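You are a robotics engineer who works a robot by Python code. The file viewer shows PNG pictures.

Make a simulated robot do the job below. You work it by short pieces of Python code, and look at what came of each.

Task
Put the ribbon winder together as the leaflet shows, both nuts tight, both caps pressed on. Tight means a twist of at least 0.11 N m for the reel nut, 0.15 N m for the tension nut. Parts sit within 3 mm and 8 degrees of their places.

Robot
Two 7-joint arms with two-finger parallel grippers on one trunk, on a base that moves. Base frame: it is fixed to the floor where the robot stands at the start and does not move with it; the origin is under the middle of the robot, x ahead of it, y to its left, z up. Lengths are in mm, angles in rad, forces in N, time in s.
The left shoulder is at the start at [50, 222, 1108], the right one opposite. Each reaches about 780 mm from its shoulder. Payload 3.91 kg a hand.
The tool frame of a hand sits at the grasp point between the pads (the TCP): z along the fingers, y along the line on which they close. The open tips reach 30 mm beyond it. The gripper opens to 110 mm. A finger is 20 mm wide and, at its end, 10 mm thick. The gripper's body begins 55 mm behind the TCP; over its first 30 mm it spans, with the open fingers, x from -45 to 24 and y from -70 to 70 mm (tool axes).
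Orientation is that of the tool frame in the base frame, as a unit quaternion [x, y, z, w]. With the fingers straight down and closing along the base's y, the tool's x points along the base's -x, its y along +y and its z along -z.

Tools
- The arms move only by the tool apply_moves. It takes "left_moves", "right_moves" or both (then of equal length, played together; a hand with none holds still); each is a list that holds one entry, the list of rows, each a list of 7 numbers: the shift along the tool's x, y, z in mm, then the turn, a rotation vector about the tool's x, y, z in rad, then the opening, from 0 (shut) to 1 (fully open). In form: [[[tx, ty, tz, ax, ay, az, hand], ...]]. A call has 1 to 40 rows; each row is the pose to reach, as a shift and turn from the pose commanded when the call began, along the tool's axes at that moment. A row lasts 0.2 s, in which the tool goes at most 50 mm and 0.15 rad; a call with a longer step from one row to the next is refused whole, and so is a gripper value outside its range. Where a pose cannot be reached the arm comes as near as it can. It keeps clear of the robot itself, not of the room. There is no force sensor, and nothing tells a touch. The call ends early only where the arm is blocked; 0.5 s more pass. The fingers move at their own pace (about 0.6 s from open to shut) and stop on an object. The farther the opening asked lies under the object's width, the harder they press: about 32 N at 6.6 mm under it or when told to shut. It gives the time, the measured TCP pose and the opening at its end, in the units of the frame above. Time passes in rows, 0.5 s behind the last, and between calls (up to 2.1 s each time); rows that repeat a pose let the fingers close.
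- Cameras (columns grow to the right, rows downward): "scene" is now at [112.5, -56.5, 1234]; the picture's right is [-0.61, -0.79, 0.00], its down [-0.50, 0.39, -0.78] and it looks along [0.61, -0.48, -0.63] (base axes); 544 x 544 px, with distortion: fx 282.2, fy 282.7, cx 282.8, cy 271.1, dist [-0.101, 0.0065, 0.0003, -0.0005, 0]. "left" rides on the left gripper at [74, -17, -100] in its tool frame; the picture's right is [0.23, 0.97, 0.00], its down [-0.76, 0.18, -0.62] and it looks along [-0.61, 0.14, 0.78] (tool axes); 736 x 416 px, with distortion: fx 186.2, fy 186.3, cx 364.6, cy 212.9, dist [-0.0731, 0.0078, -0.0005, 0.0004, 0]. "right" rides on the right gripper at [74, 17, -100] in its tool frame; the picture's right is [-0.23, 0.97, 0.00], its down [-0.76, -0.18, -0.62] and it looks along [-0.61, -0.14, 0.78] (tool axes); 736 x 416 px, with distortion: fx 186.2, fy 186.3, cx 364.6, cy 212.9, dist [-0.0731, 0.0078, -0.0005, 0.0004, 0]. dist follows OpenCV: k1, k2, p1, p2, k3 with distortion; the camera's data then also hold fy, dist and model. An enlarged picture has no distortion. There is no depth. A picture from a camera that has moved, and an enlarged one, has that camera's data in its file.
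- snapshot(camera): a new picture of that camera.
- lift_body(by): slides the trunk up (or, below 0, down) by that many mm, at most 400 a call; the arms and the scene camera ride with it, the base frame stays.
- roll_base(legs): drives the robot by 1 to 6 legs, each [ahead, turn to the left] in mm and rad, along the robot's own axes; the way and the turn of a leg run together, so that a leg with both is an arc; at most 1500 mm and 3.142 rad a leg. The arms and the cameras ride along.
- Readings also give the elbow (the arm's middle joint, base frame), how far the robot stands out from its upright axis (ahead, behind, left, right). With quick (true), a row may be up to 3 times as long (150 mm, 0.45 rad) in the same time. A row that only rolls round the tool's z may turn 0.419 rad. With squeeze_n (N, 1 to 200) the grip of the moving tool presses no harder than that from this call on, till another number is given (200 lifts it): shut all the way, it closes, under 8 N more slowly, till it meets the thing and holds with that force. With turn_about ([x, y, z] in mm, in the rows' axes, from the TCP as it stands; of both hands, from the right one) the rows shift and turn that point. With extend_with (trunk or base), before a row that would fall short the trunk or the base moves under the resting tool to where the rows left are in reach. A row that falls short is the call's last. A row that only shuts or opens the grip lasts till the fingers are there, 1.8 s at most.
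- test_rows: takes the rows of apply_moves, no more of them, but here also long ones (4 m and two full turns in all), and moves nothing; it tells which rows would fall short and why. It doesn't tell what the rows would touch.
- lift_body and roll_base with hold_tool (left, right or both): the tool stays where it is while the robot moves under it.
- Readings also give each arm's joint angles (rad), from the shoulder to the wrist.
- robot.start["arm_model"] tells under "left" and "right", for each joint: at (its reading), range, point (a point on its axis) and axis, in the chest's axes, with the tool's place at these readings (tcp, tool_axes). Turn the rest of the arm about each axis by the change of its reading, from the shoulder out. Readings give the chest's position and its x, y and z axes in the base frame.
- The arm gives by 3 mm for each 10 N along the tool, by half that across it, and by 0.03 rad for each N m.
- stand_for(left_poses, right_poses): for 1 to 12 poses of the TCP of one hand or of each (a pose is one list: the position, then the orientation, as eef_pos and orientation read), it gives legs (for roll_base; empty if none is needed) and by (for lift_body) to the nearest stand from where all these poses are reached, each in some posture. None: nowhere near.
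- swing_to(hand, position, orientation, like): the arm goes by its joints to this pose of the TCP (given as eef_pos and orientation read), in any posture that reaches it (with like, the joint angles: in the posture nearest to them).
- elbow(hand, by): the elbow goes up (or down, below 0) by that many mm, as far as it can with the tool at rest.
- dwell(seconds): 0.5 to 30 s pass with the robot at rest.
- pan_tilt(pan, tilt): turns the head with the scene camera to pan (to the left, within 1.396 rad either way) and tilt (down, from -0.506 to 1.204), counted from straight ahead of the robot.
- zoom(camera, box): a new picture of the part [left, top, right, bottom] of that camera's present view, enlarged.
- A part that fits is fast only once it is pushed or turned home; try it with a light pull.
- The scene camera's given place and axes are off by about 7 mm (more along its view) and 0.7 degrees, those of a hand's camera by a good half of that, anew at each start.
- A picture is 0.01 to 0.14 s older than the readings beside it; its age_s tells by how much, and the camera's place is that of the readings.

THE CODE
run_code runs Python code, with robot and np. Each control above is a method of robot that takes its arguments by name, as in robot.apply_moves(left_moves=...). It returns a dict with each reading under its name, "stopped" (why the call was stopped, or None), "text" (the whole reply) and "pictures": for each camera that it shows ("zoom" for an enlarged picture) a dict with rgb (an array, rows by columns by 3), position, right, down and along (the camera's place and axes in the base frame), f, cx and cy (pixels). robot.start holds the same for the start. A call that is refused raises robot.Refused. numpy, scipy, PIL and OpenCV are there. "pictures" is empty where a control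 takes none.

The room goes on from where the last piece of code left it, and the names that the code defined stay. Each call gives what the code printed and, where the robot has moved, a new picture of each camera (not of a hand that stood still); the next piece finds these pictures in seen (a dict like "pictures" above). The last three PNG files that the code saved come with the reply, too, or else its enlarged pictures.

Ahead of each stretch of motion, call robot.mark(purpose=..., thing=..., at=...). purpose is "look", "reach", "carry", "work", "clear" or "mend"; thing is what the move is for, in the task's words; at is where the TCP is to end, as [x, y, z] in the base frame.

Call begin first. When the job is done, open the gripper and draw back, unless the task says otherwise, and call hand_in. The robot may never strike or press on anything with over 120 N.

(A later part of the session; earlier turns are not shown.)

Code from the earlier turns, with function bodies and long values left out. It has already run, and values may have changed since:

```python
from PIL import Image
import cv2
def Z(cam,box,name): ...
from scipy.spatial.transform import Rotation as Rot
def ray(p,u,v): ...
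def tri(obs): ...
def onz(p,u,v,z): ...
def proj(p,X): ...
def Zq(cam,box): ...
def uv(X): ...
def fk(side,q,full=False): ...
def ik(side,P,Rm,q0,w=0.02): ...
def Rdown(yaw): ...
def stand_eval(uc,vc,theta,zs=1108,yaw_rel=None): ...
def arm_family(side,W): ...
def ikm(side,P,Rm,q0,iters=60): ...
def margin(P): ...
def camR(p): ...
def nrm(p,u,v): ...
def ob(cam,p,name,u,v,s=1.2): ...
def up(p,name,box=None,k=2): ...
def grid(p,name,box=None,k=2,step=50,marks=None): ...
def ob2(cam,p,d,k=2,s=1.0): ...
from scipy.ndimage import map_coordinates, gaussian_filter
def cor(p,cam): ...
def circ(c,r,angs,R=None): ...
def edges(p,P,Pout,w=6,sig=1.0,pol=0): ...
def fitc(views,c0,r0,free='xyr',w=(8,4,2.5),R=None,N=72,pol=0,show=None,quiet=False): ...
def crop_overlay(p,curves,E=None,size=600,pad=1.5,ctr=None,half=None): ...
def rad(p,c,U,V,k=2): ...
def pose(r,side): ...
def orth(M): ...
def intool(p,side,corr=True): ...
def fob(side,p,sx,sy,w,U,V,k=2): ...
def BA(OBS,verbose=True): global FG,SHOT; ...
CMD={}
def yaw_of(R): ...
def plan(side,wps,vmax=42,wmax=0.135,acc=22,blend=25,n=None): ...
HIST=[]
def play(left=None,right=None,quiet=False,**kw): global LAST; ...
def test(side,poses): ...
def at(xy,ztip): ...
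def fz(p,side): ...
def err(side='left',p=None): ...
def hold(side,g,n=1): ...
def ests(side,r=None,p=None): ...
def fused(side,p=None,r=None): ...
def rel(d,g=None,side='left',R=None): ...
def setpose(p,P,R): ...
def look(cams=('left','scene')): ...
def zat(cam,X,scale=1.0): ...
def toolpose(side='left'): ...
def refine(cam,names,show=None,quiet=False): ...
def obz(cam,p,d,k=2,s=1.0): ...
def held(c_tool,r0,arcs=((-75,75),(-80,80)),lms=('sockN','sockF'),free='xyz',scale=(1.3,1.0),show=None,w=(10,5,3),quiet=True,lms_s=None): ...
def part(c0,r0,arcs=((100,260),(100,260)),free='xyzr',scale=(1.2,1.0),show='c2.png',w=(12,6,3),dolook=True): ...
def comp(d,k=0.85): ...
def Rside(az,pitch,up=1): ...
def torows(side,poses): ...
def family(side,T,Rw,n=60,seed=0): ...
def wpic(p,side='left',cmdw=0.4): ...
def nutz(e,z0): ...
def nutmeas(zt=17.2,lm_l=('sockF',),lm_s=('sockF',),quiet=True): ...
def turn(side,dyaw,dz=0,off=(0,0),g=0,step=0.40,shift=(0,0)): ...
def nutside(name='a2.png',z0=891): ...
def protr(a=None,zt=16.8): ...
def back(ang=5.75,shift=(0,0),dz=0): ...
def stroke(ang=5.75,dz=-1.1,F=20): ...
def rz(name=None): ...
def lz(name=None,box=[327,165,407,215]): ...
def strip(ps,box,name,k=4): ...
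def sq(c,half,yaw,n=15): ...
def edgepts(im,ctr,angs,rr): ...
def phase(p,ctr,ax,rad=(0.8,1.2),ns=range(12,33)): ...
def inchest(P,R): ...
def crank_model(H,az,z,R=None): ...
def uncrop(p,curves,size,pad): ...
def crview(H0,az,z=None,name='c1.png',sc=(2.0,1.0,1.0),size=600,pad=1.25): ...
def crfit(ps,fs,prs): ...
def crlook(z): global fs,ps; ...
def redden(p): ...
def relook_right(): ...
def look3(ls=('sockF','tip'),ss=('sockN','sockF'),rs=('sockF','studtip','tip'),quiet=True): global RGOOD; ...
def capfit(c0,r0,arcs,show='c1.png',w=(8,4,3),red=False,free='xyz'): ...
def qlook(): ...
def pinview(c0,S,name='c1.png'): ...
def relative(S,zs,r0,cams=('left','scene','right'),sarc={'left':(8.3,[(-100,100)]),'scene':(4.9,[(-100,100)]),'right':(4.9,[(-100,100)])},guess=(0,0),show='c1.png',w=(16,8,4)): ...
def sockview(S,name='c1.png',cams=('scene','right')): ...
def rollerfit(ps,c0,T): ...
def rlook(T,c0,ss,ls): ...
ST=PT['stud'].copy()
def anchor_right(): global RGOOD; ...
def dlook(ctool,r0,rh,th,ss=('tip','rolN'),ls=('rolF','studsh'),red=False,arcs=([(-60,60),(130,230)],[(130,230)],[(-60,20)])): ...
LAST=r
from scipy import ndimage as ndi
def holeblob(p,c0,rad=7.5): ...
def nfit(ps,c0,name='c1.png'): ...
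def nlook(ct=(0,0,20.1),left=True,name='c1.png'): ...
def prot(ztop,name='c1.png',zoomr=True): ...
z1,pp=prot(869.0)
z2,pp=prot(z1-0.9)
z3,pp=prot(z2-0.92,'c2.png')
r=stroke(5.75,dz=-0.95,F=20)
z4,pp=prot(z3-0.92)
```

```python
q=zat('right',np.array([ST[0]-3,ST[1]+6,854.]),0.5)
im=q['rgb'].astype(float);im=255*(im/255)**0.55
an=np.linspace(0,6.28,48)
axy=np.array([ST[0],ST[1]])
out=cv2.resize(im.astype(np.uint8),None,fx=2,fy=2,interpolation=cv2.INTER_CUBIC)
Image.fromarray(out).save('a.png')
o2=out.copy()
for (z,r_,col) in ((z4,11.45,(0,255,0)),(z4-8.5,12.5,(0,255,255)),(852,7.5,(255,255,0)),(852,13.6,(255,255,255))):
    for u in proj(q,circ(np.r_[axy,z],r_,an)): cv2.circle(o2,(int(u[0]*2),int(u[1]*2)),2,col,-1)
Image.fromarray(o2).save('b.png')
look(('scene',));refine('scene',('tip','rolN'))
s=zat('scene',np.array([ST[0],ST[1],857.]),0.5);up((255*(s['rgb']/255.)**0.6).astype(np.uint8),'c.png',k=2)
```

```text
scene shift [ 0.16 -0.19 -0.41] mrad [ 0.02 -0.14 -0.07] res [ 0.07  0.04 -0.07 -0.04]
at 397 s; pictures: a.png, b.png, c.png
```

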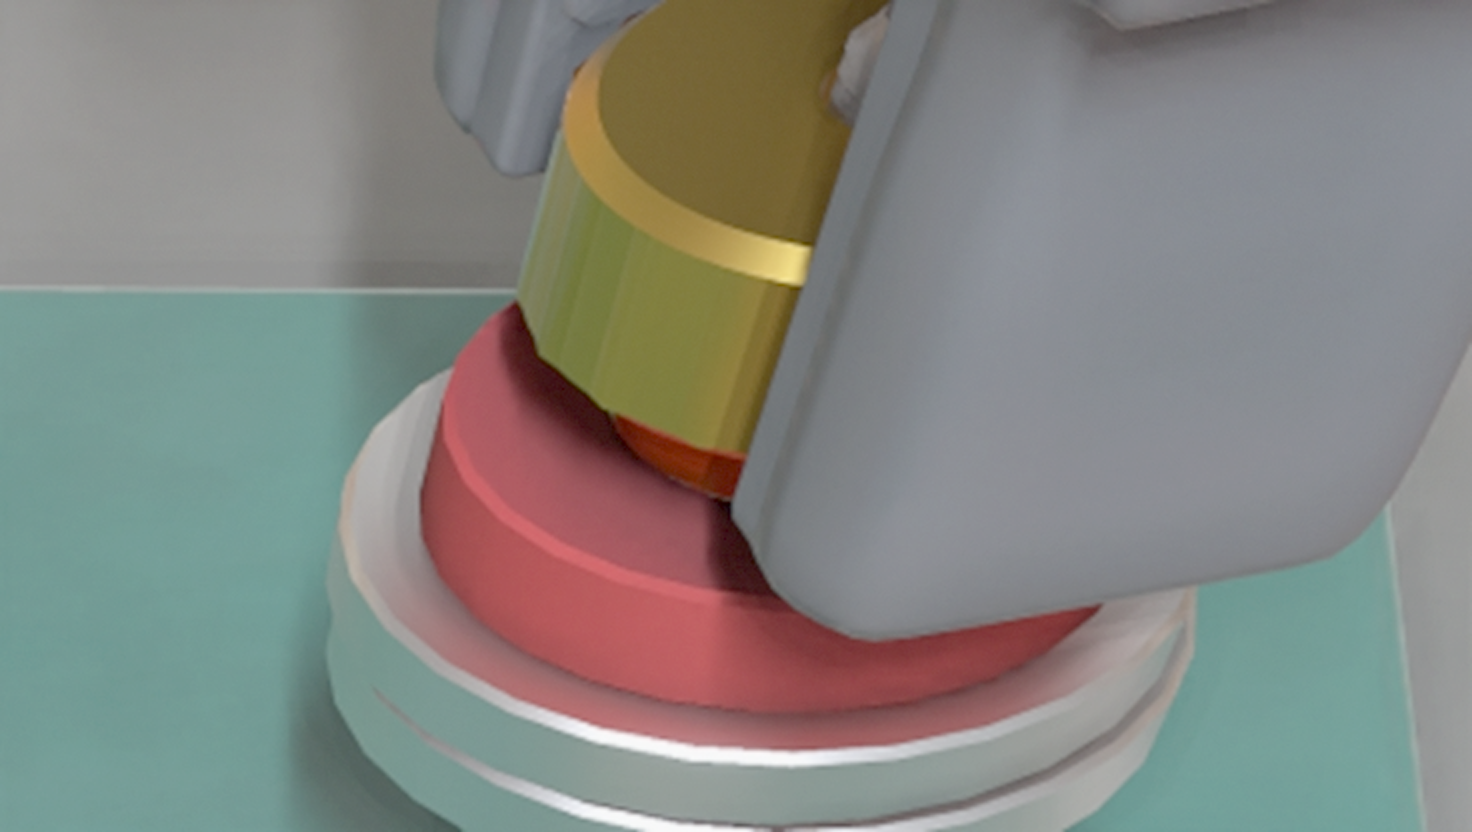

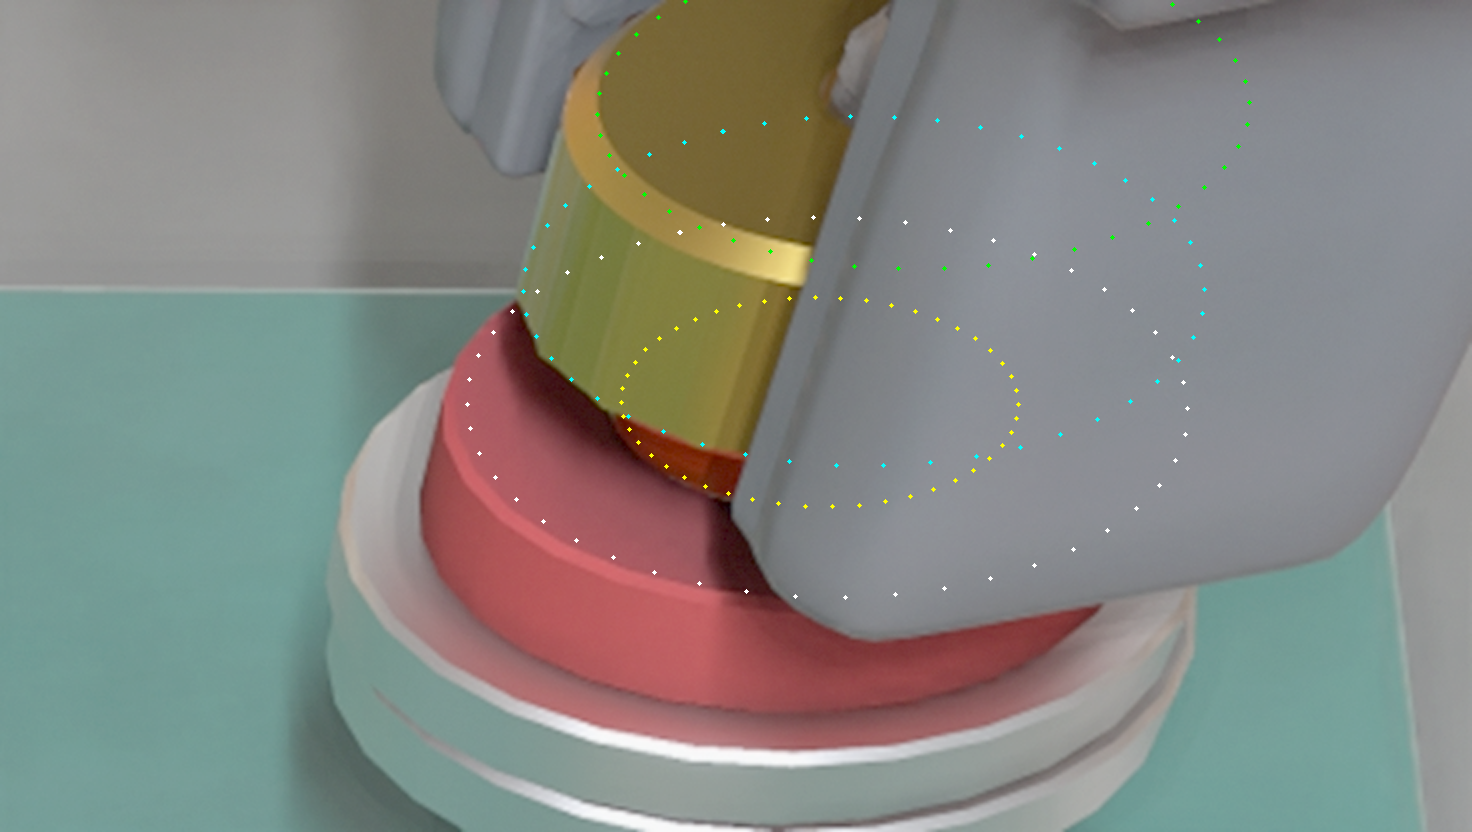

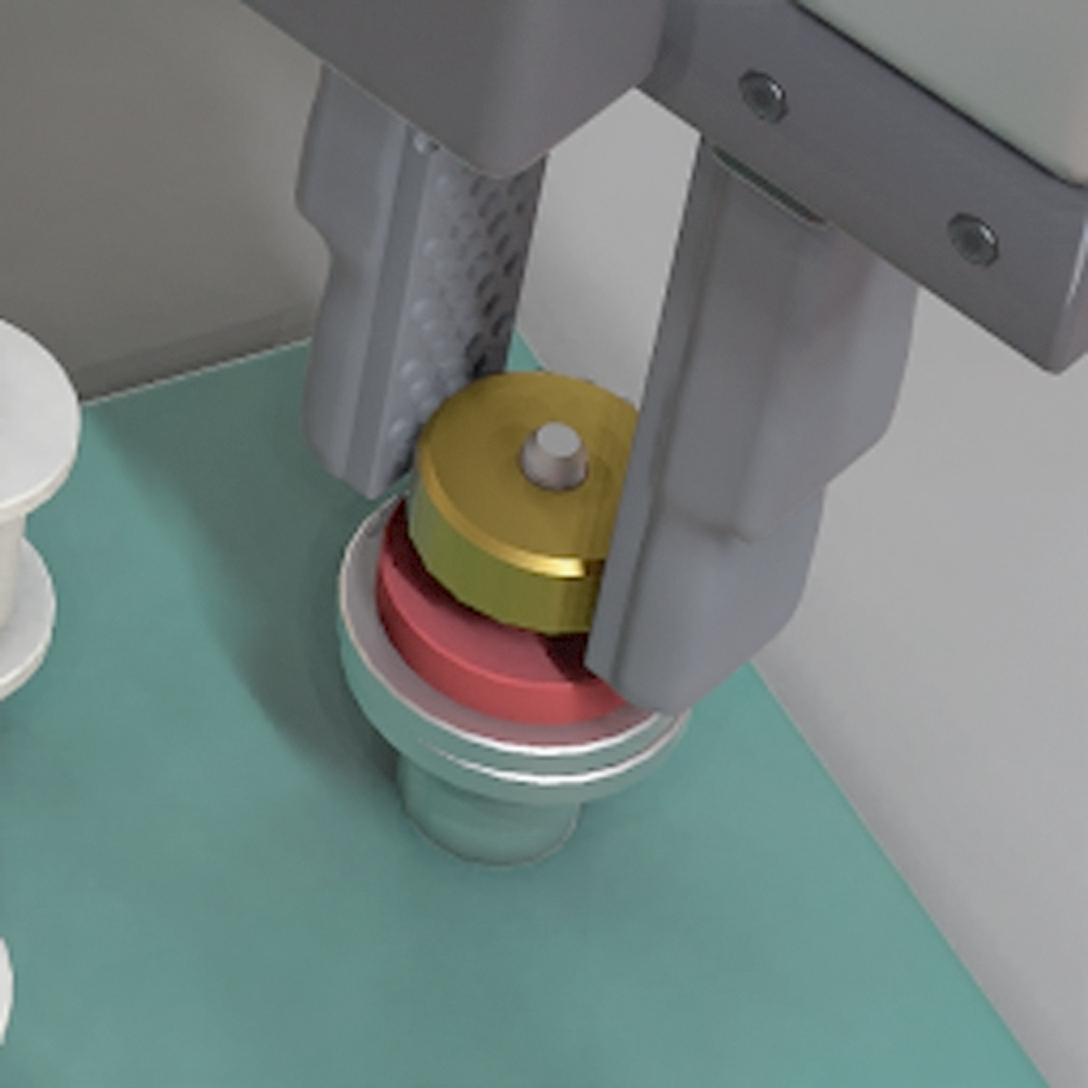

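```python
def nstrip(p,z,c=None):
    # unwrap the nut's side as seen from the camera: world azimuth vs height
    c=np.r_[ST[:2],0] if c is None else np.r_[c[:2],0]
    dc=np.array(p['position'])-c;a0=np.arctan2(dc[1],dc[0])
    an=a0+np.radians(np.arange(-65,65,.2));zs=np.arange(z+0.5,z-12,-.08)
    X=np.stack([c[0]+12.5*np.cos(an)[None]+0*zs[:,None],c[1]+12.5*np.sin(an)[None]+0*zs[:,None],zs[:,None]+0*an[None]],-1)
    q=proj(p,X.reshape(-1,3)).reshape(len(zs),len(an),2)-.5
    I=np.stack([map_coordinates(p['rgb'][:,:,i].astype(float),[q[...,1],q[...,0]],order=1) for i in range(3)],-1)
    return np.degrees(an),I
an,I=nstrip(pp,z4)
print(an[0],an[-1]);up((255*(I/255)**.55).astype(np.uint8),'a.png',k=2)
up((255*(pp['rgb']/255.)**.55).astype(np.uint8),'b.png',k=2)
```

```text
-143.95708614161725 -14.157086141615407
at 397 s; pictures: a.png, b.png
```

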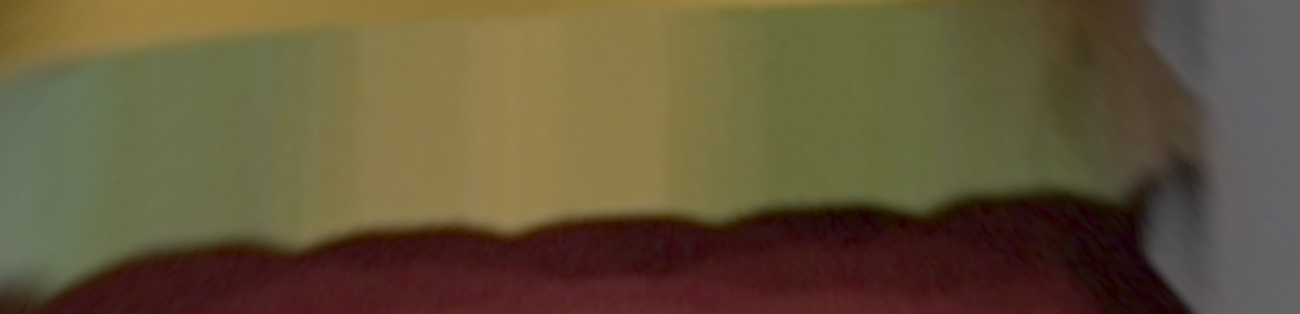

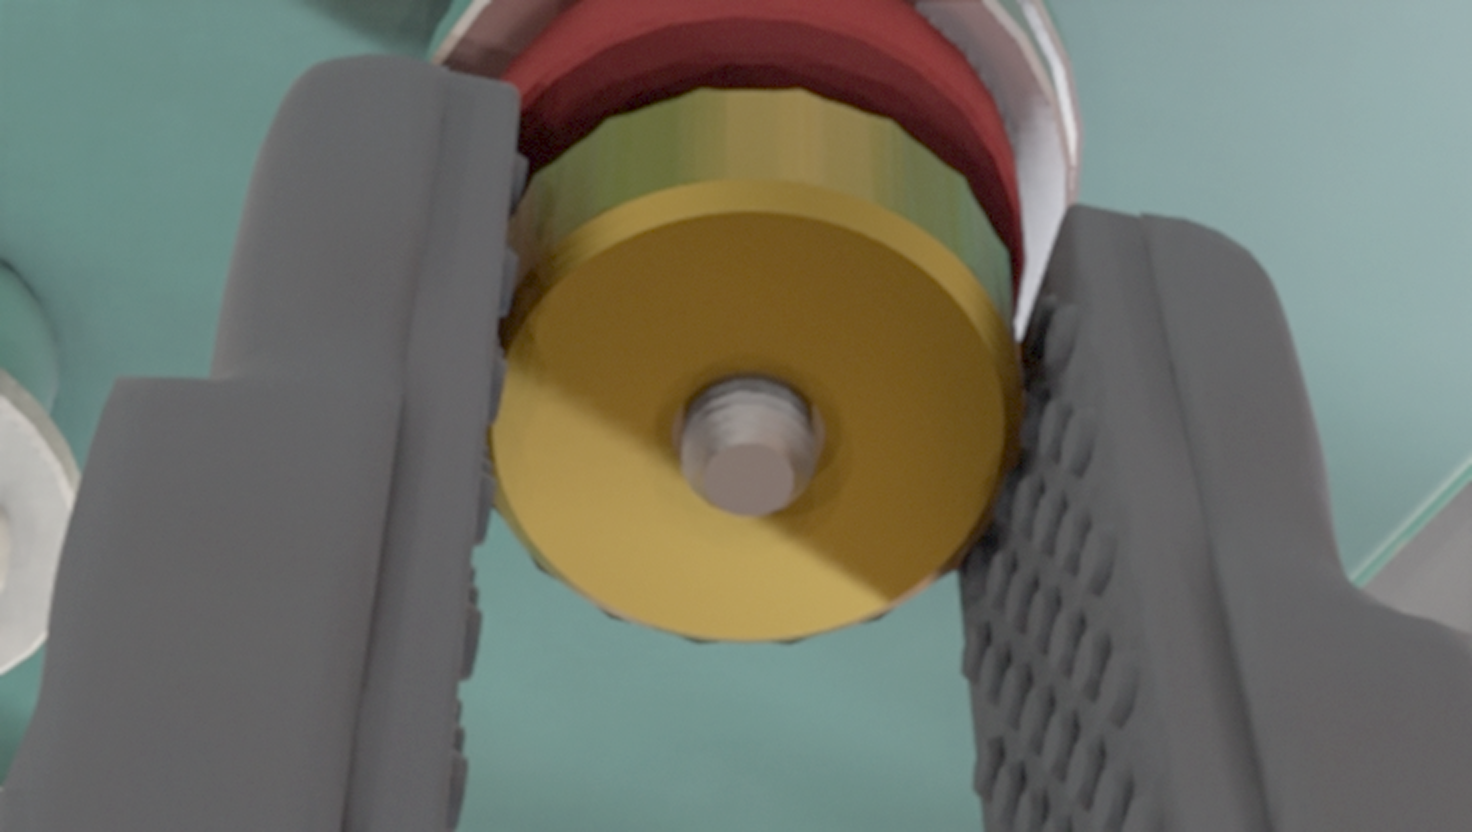

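```python
def nphase(p=None,ztop=866.3):
    if p is None:
        look(('left',));p=zat('left',np.array([ST[0],ST[1],ztop]),0.7)
    g=np.stack([gaussian_filter(p['rgb'][:,:,i].astype(float),1.5) for i in range(3)],-1)
    G=np.sqrt(sum(ndi.sobel(g[:,:,i],0)**2+ndi.sobel(g[:,:,i],1)**2 for i in range(3)))
    dc=np.array(p['position'])-ST;a0=np.arctan2(dc[1],dc[0])
    def score(c,r,lo,hi):
        q=proj(p,circ(c,r,a0+np.radians(np.linspace(lo,hi,25))))-.5
        return np.mean(np.sqrt(map_coordinates(G,[q[:,1],q[:,0]],order=1,mode='nearest')))
    best=max(((score(c,11.45,-60,60)+score(c-[0,0,1.0],12.45,-60,60)+score(c-[0,0,.6],12.2,130,230),tuple(c)) for dx in np.arange(-2,2.01,.15) for dy in np.arange(-2,2.01,.15) for c in [np.array([ST[0]+dx,ST[1]+dy,ztop])]))
    cn,_=fitc([(p,[(-70,70)])],np.array(best[1]),11.45,'xy',w=(3,2),quiet=True)
    an,I=nstrip(p,ztop,cn);gg=gaussian_filter(I[:,:,1],(1.5,2));d=-np.gradient(gg,axis=0)[85:145]
    e=d.argmax(0).astype(float);m=np.abs(an-an.mean())<46;a=np.radians(an[m]);e=e[m]
    A=np.stack([np.ones_like(a),a,a*a,np.cos(18*a),np.sin(18*a)],1);x=np.linalg.lstsq(A,e,rcond=None)[0]
    ph=np.degrees(np.arctan2(x[4],x[3]))/18%20
    P,R=toolpose();print('vertex azimuth mod 20:',round(ph,1),'amp',round(np.hypot(x[3],x[4]),2),'hand yaw',round(np.degrees(np.arctan2(R[1,0],R[0,0])),1))
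    return ph,(255*(I/255)**.55).astype(np.uint8)
ph0,I0=nphase(pp)
r=back(1.35,dz=0.0)
ph1,I1=nphase()
r=play(hold('left',0.0),squeeze_n=32)
ph2,I2=nphase()
r=play(turn('left',-0.52,-0.05,step=0.15))
ph3,I3=nphase()
up(np.vstack([I0,I1,I2,I3]),'a.png',k=2)
relook_right();refine('right',('rolN','tip'))
```

```text
vertex azimuth mod 20: 10.2 amp 2.63 hand yaw -92.6
vertex azimuth mod 20: 10.2 amp 2.7 hand yaw -15.1
left t 399.5 rows 1 pos [ 359.  -911.1  885.6] err [-0.15  0.3   1.65] rot err [0.0005, 0.004, 0.0037] w 23.4 q [1.3, -0.03, -1.482, 0.812, 1.312, -1.457, -1.548] elbow [422.4, -631.5, 1116.3] chest [79.1, -449.1, 1190.7]
vertex azimuth mod 20: 10.2 amp 2.72 hand yaw -15.2
left t 400.7 rows 4 pos [ 359.5 -910.9  885.3] err [0.35 0.5  1.4 ] rot err [0.0026, 0.0011, 0.0116] w 23.5 q [1.309, -0.033, -1.511, 0.803, 1.335, -1.442, -2.061] elbow [422.1, -632.5, 1118.1] chest [79.4, -448.7, 1194.4]
vertex azimuth mod 20: 4.5 amp 2.66 hand yaw -44.5
right shift [0.12 0.   0.63] mrad [ 0.08 -0.03 -0.34] res [ 0.05 -0.05 -0.05  0.03]
at 401 s; pictures: scene, left, a.png
```

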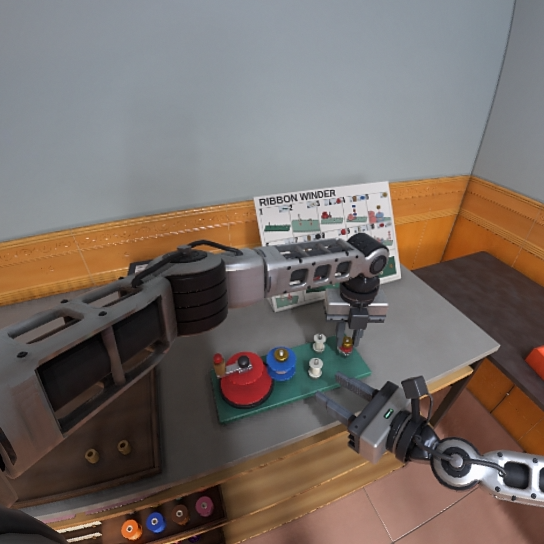

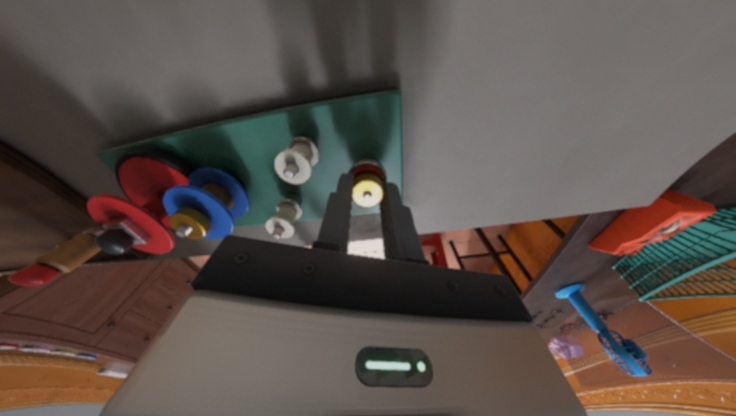

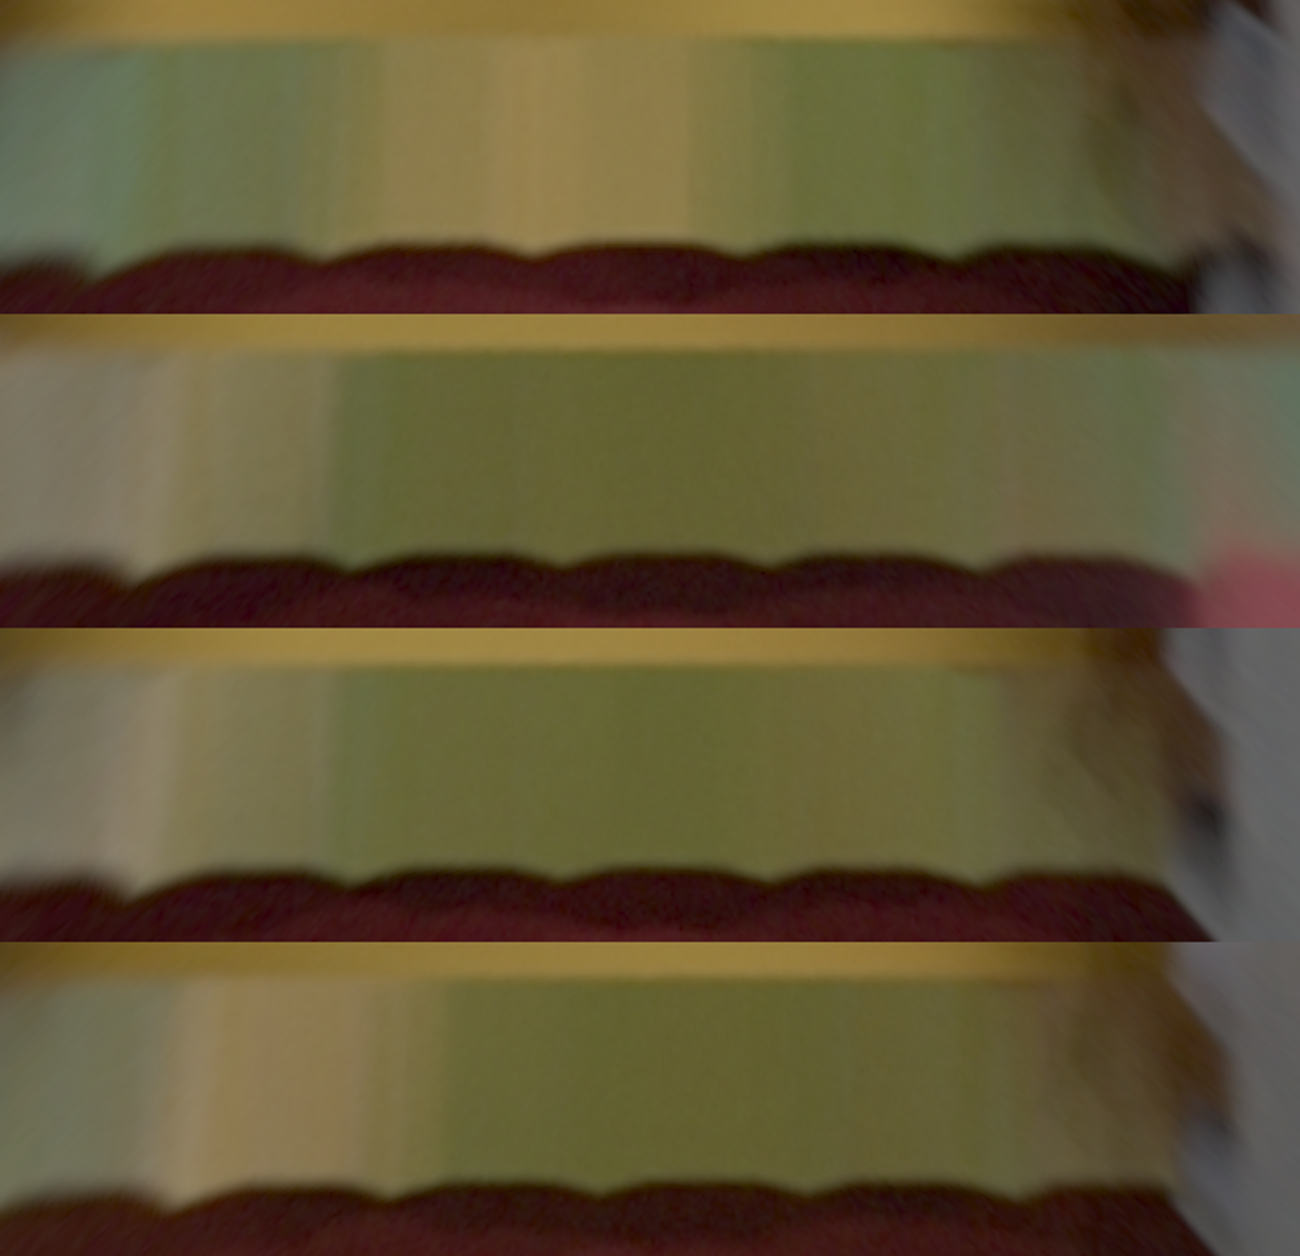

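```python
def boxes_():
    return [robot.zoom(camera='left',box=b)['pictures']['zoom'] for b in ([130,170,253,239],[70,130,193,199],[0,225,123,294],[590,190,713,259],[540,270,663,339],[230,120,353,189],[370,70,493,139])]
B0=boxes_();r0=LAST
robot.mark(purpose="clear",thing="tension nut",at=at(ST[:2],960).round(1).tolist())
r=play(hold('left',0.33))
B1=boxes_()
sift=cv2.SIFT_create(contrastThreshold=0.005)
def dirs(p,uv): 
    return np.array([[(u-p['cx'])/p['f'],(v-p['cy'])/p['f'],1.] for u,v in uv])
for p,q in zip(B0,B1):
    g0=cv2.cvtColor(p['rgb'],cv2.COLOR_RGB2GRAY).astype(np.float32);g1=cv2.cvtColor(q['rgb'],cv2.COLOR_RGB2GRAY).astype(np.float32)
    W=np.eye(2,3,dtype=np.float32)
    try:
        cc,W=cv2.findTransformECC(g0,g1,W,cv2.MOTION_TRANSLATION,(3,200,1e-6),None,9);print(round(cc,3),W[:,2].round(2),round(p['f']),round(p['cx']),round(p['cy']))
    except Exception as e: print('fail')
print({k:np.round(B0[0][k],3) for k in ('position','right','down','along')})
```

```text
left t 401.3 rows 1 pos [ 358.  -911.2  885.4] err [-1.15  0.2   1.5 ] rot err [0.0026, 0.0011, -0.0018] w 36.4 q [1.309, -0.033, -1.511, 0.805, 1.335, -1.442, -2.073] elbow [421.0, -633.5, 1118.3] chest [79.4, -449.0, 1194.4]
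0.978 [3.93 7.06] 900 1290 253
0.977 [ 8.84 11.98] 803 1527 453
0.926 [23.71 12.02] 844 1988 -47
0.819 [0.16 0.47] 824 -1117 144
0.893 [25.09 -7.95] 806 -819 -255
0.889 [-6.67  2.15] 1039 799 549
0.963 [21.32 -8.71] 968 -8 804
{'position': array([ 424. , -951.3,  984.7]), 'right': array([-0.52, -0.85, -0.  ]), 'down': array([-0.67,  0.41,  0.63]), 'along': array([-0.53,  0.33, -0.78])}
at 401 s; pictures: scene, left, 1634_zoom.png, 1635_zoom.png, 1636_zoom.png
```

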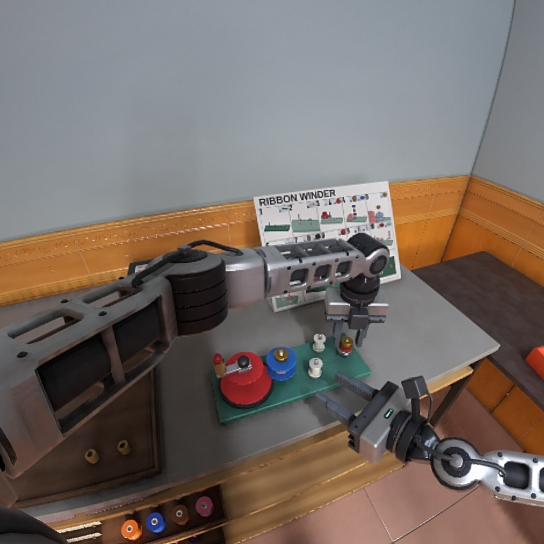

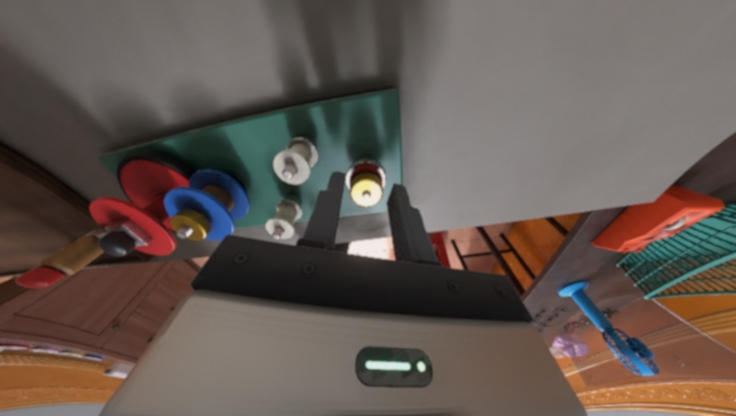

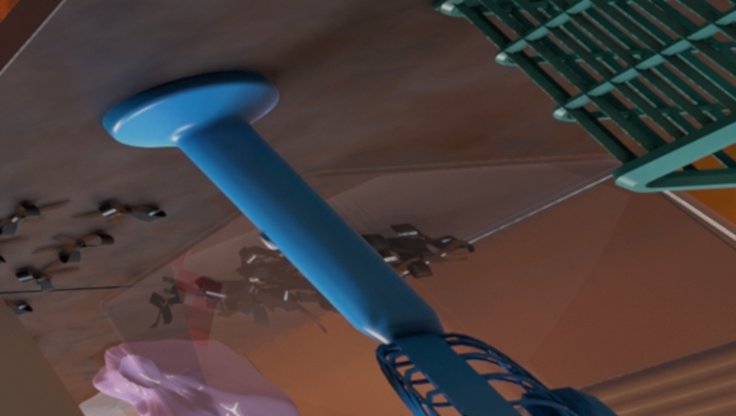

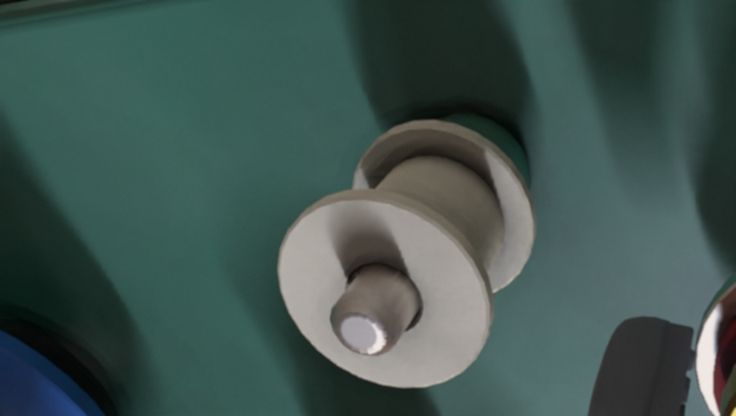

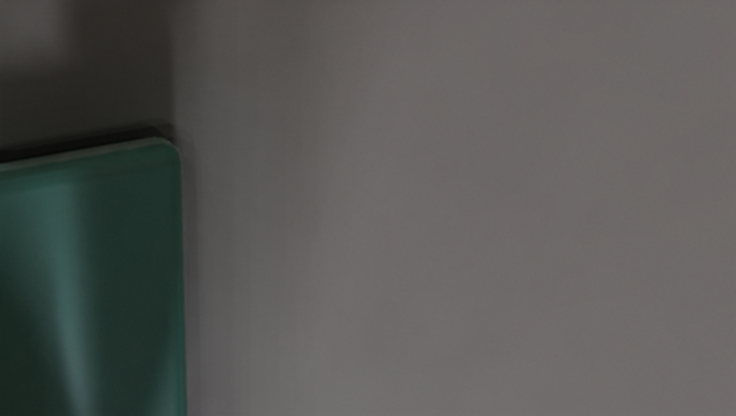

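```python
ph4,I4=nphase()
for i,(s,P,R,r) in enumerate(HIST):
    if s=='left' and np.hypot(P[0]-419.5,P[1]+777.7)<6 and 60<i<115:
        Rm=pose(r,'left')[1]
        print(i,r['t'],P.round(1),'yaw',round(np.degrees(np.arctan2(R[1,0],R[0,0])),1),'w',r['left_width'],'rz err',round(Rot.from_matrix(Rm@R.T).as_rotvec()[2],4),'j7',r['left_joint angles'][6])
```

```text
vertex azimuth mod 20: 4.3 amp 2.8 hand yaw -45.3
61 122.6 [ 419.4 -777.2  905.4] yaw 138.0 w 27.2 rz err 0.001 j7 1.377
64 127.2 [ 418.8 -775.2  905.4] yaw -105.5 w 27.2 rz err 0.0025 j7 -2.855
65 131.2 [ 419.  -776.9  905.4] yaw -136.1 w 36.1 rz err 0.0019 j7 2.878
66 132.0 [ 419.  -776.9  905.4] yaw -136.1 w 27.2 rz err 0.0019 j7 2.875
67 135.6 [ 419.  -776.9  904.4] yaw -105.5 w 27.1 rz err 0.0012 j7 -2.859
68 139.6 [ 419.  -776.9  905. ] yaw -136.1 w 36.5 rz err 0.0082 j7 2.896
69 140.7 [ 419.  -776.9  905. ] yaw -136.1 w 27.5 rz err 0.0019 j7 2.887
70 144.3 [ 419.  -776.9  904. ] yaw -105.5 w 27.5 rz err -0.0003 j7 -2.864
71 148.4 [ 419.  -777.4  904.6] yaw -136.1 w 36.0 rz err 0.0019 j7 2.866
72 149.1 [ 419.  -777.4  904.6] yaw -136.1 w 27.2 rz err 0.0019 j7 2.864
73 152.7 [ 419.  -777.4  903.4] yaw -105.5 w 27.2 rz err 0.0025 j7 -2.854
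74 156.7 [ 419.  -777.4  904. ] yaw -136.1 w 36.1 rz err 0.0063 j7 2.875
75 157.5 [ 419.  -777.4  904. ] yaw -136.1 w 27.5 rz err -0.0 j7 2.868
76 161.1 [ 419.  -777.4  903. ] yaw -105.5 w 27.4 rz err 0.0025 j7 -2.859
77 165.1 [ 419.  -777.4  903.2] yaw -136.1 w 35.9 rz err 0.0037 j7 2.848
78 165.8 [ 419.  -777.4  903.2] yaw -136.1 w 27.4 rz err 0.0037 j7 2.85
79 167.7 [ 419.  -777.4  902.8] yaw 109.4 w 27.3 rz err 0.0077 j7 0.878
80 169.0 [ 419.  -777.4  902.7] yaw 57.8 w 26.6 rz err 0.0064 j7 -0.016
81 170.2 [ 419.  -777.4  902.7] yaw 14.8 w 26.4 rz err 0.0083 j7 -0.761
82 170.9 [ 419.  -777.4  902.7] yaw 5.4 w 26.4 rz err 0.0144 j7 -0.92
83 171.9 [ 419.  -777.4  902.7] yaw -24.4 w 26.9 rz err 0.0034 j7 -1.452
84 172.5 [ 419.  -777.4  902.7] yaw -24.4 w 36.9 rz err 0.0034 j7 -1.454
at 401 s; pictures: 1639_zoom.png
```

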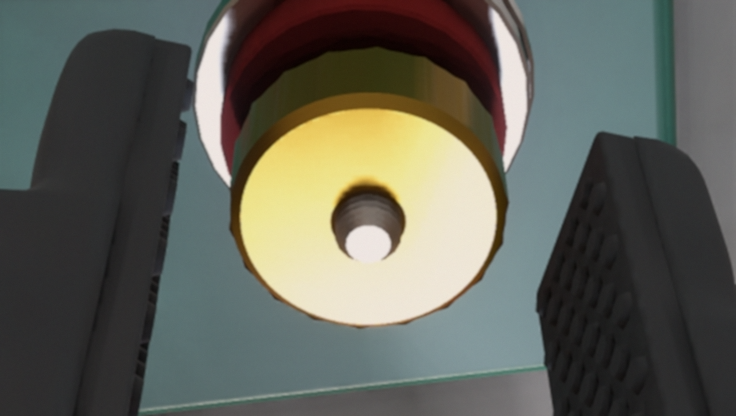

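```python
Rl=CMD['left'][1];pl=CMD['left'][0]
robot.mark(purpose="clear",thing="ribbon winder",at=at((400,-880),1000).round(1).tolist())
psl=plan('left',[(at(pl[:2],900),Rl,0.33),(at((400,-880),1000),Rl,0.8)],blend=18)
psr=plan('right',[(CMD['right'][0]+CMD['right'][1]@np.array([0,0,-75.]),CMD['right'][1],0.8)],n=len(psl))
t1=test('left',psl);t2=test('right',psr)
if 'every row' in t1['text'] and 'every row' in t2['text']:
    r=play(psl,psr)
    look(('left','scene','right'))
    for c,n,s in (('scene','a.png',2.1),('right','b.png',2.0)):
        p=zat(c,np.array([420,-785,860.]),s);up(p,n,k=2)
```

```text
6 every row is in reach
6 every row is in reach
left t 402.9 rows 6 pos [ 399.2 -877.2 1026.2] err [-0.8   2.8  -0.55] rot err [0.0034, 0.0029, -0.0018] w 87.8 q [1.527, 0.197, -1.412, 1.131, 1.471, -1.689, -1.991] elbow [484.4, -602.3, 1185.8] chest [79.4, -449.1, 1194.9]
right t 402.9 rows 6 pos [ 214.9 -792.   904.2] err [ 2.98 -2.    2.33] rot err [-0.0028, -0.0015, 0.0003] w 88.3 q [0.759, 1.025, -1.627, 2.094, -1.384, -0.274, -0.904] elbow [-227.3, -837.9, 1068.3] chest [79.4, -449.1, 1194.9]
at 403 s; pictures: scene, right, left, a.png, b.png
```

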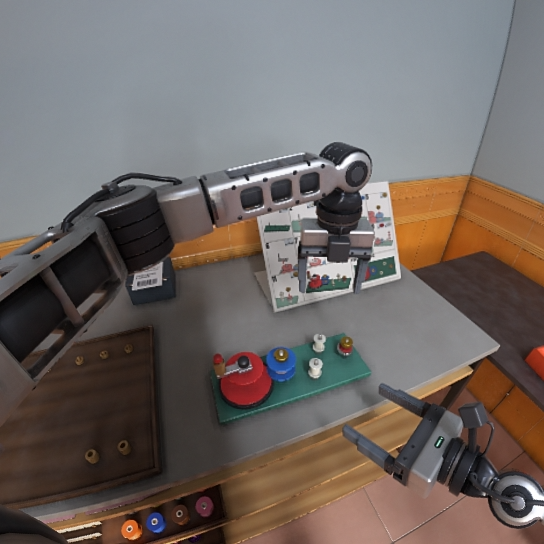

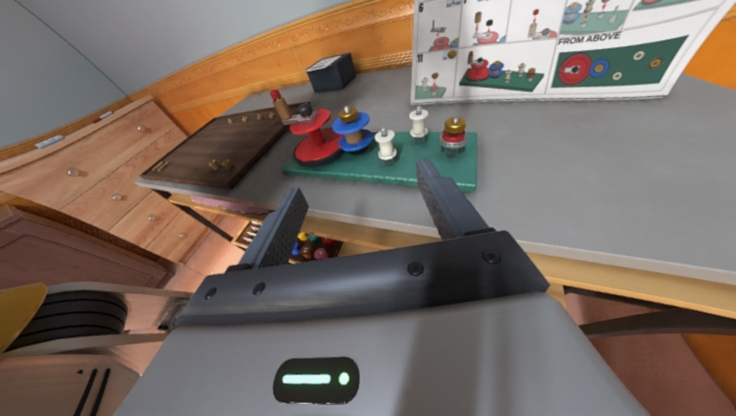

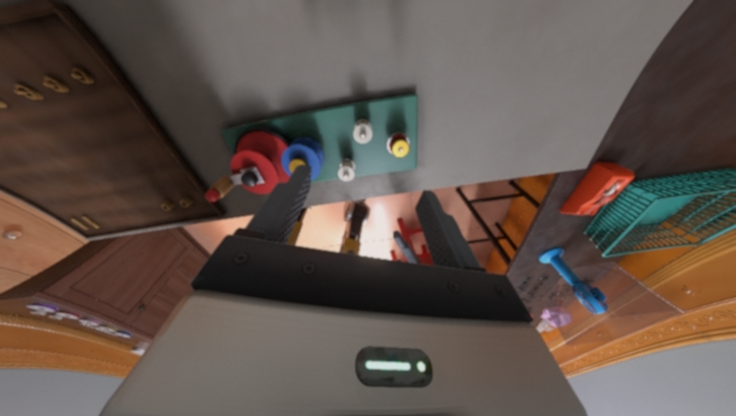

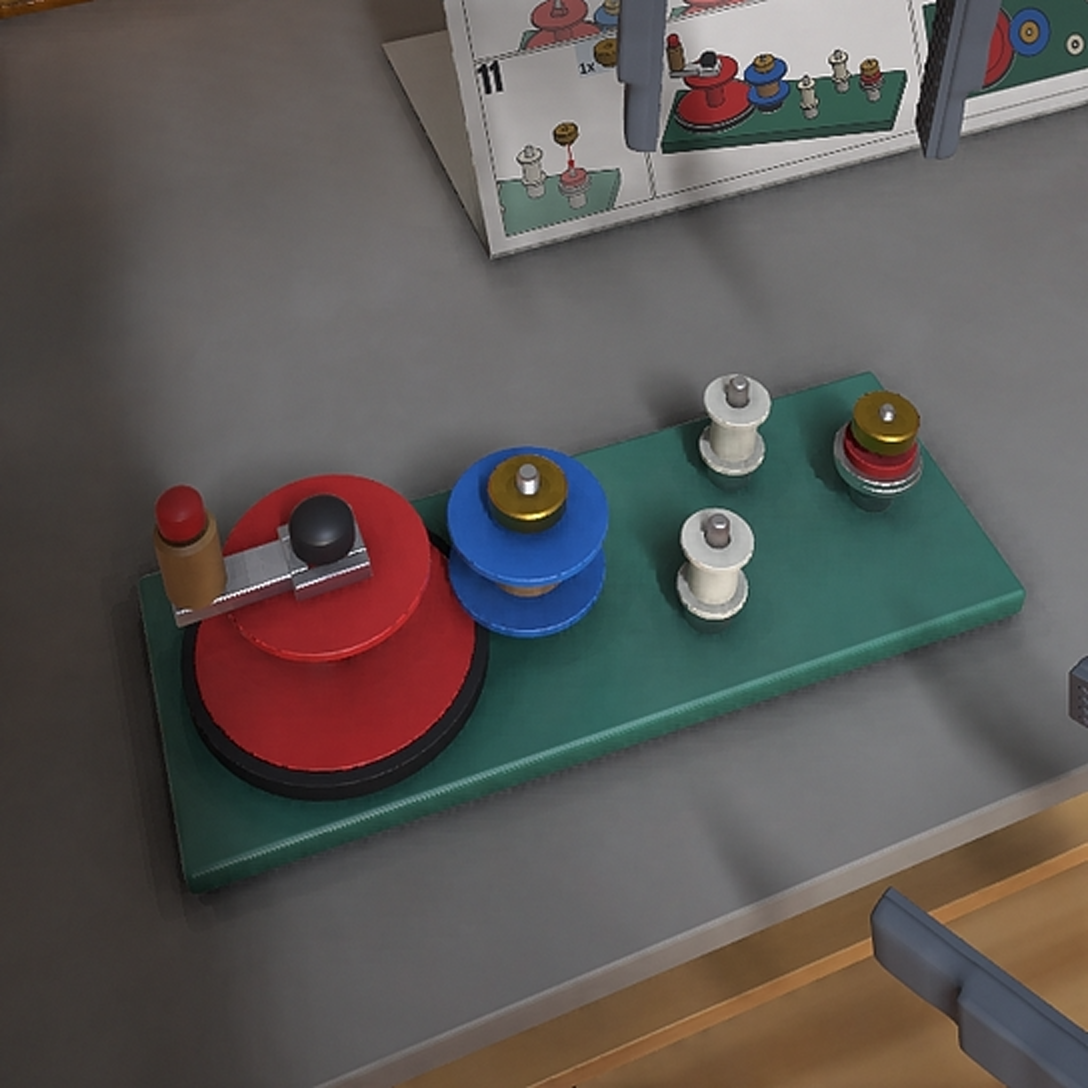

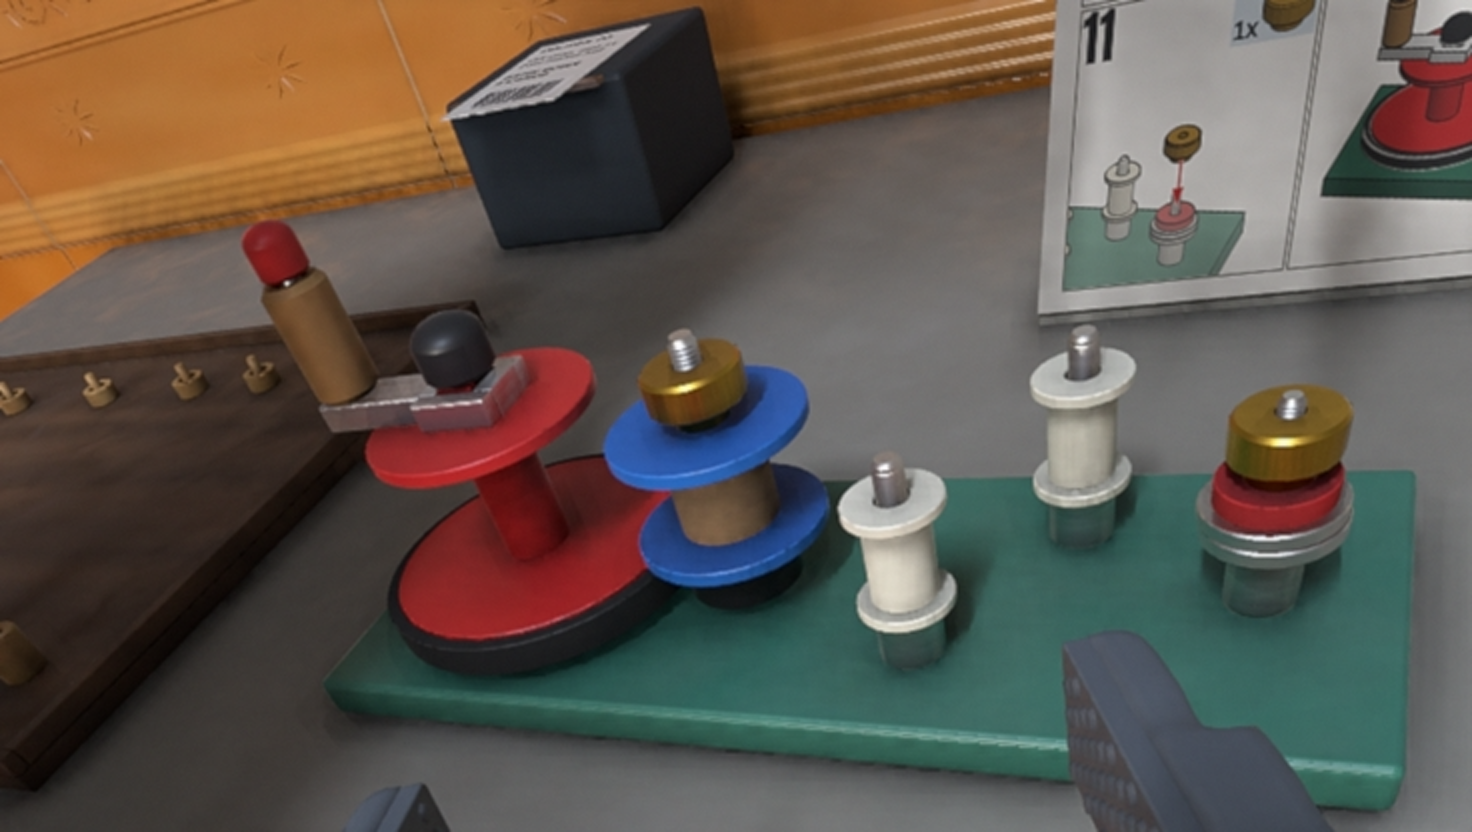

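```python
p=zat('right',np.array([457,-690,900.]),0.7);up(p,'a.png',k=2)
p=robot.zoom(camera='right',box=[455,45,555,101])['pictures']['zoom'];up(p,'b.png',k=2)
p=robot.zoom(camera='right',box=[130,95,300,191])['pictures']['zoom'];up((255*(p['rgb']/255.)**.6).astype(np.uint8),'c.png',k=2)
```

```text
at 403 s; pictures: a.png, b.png, c.png
```

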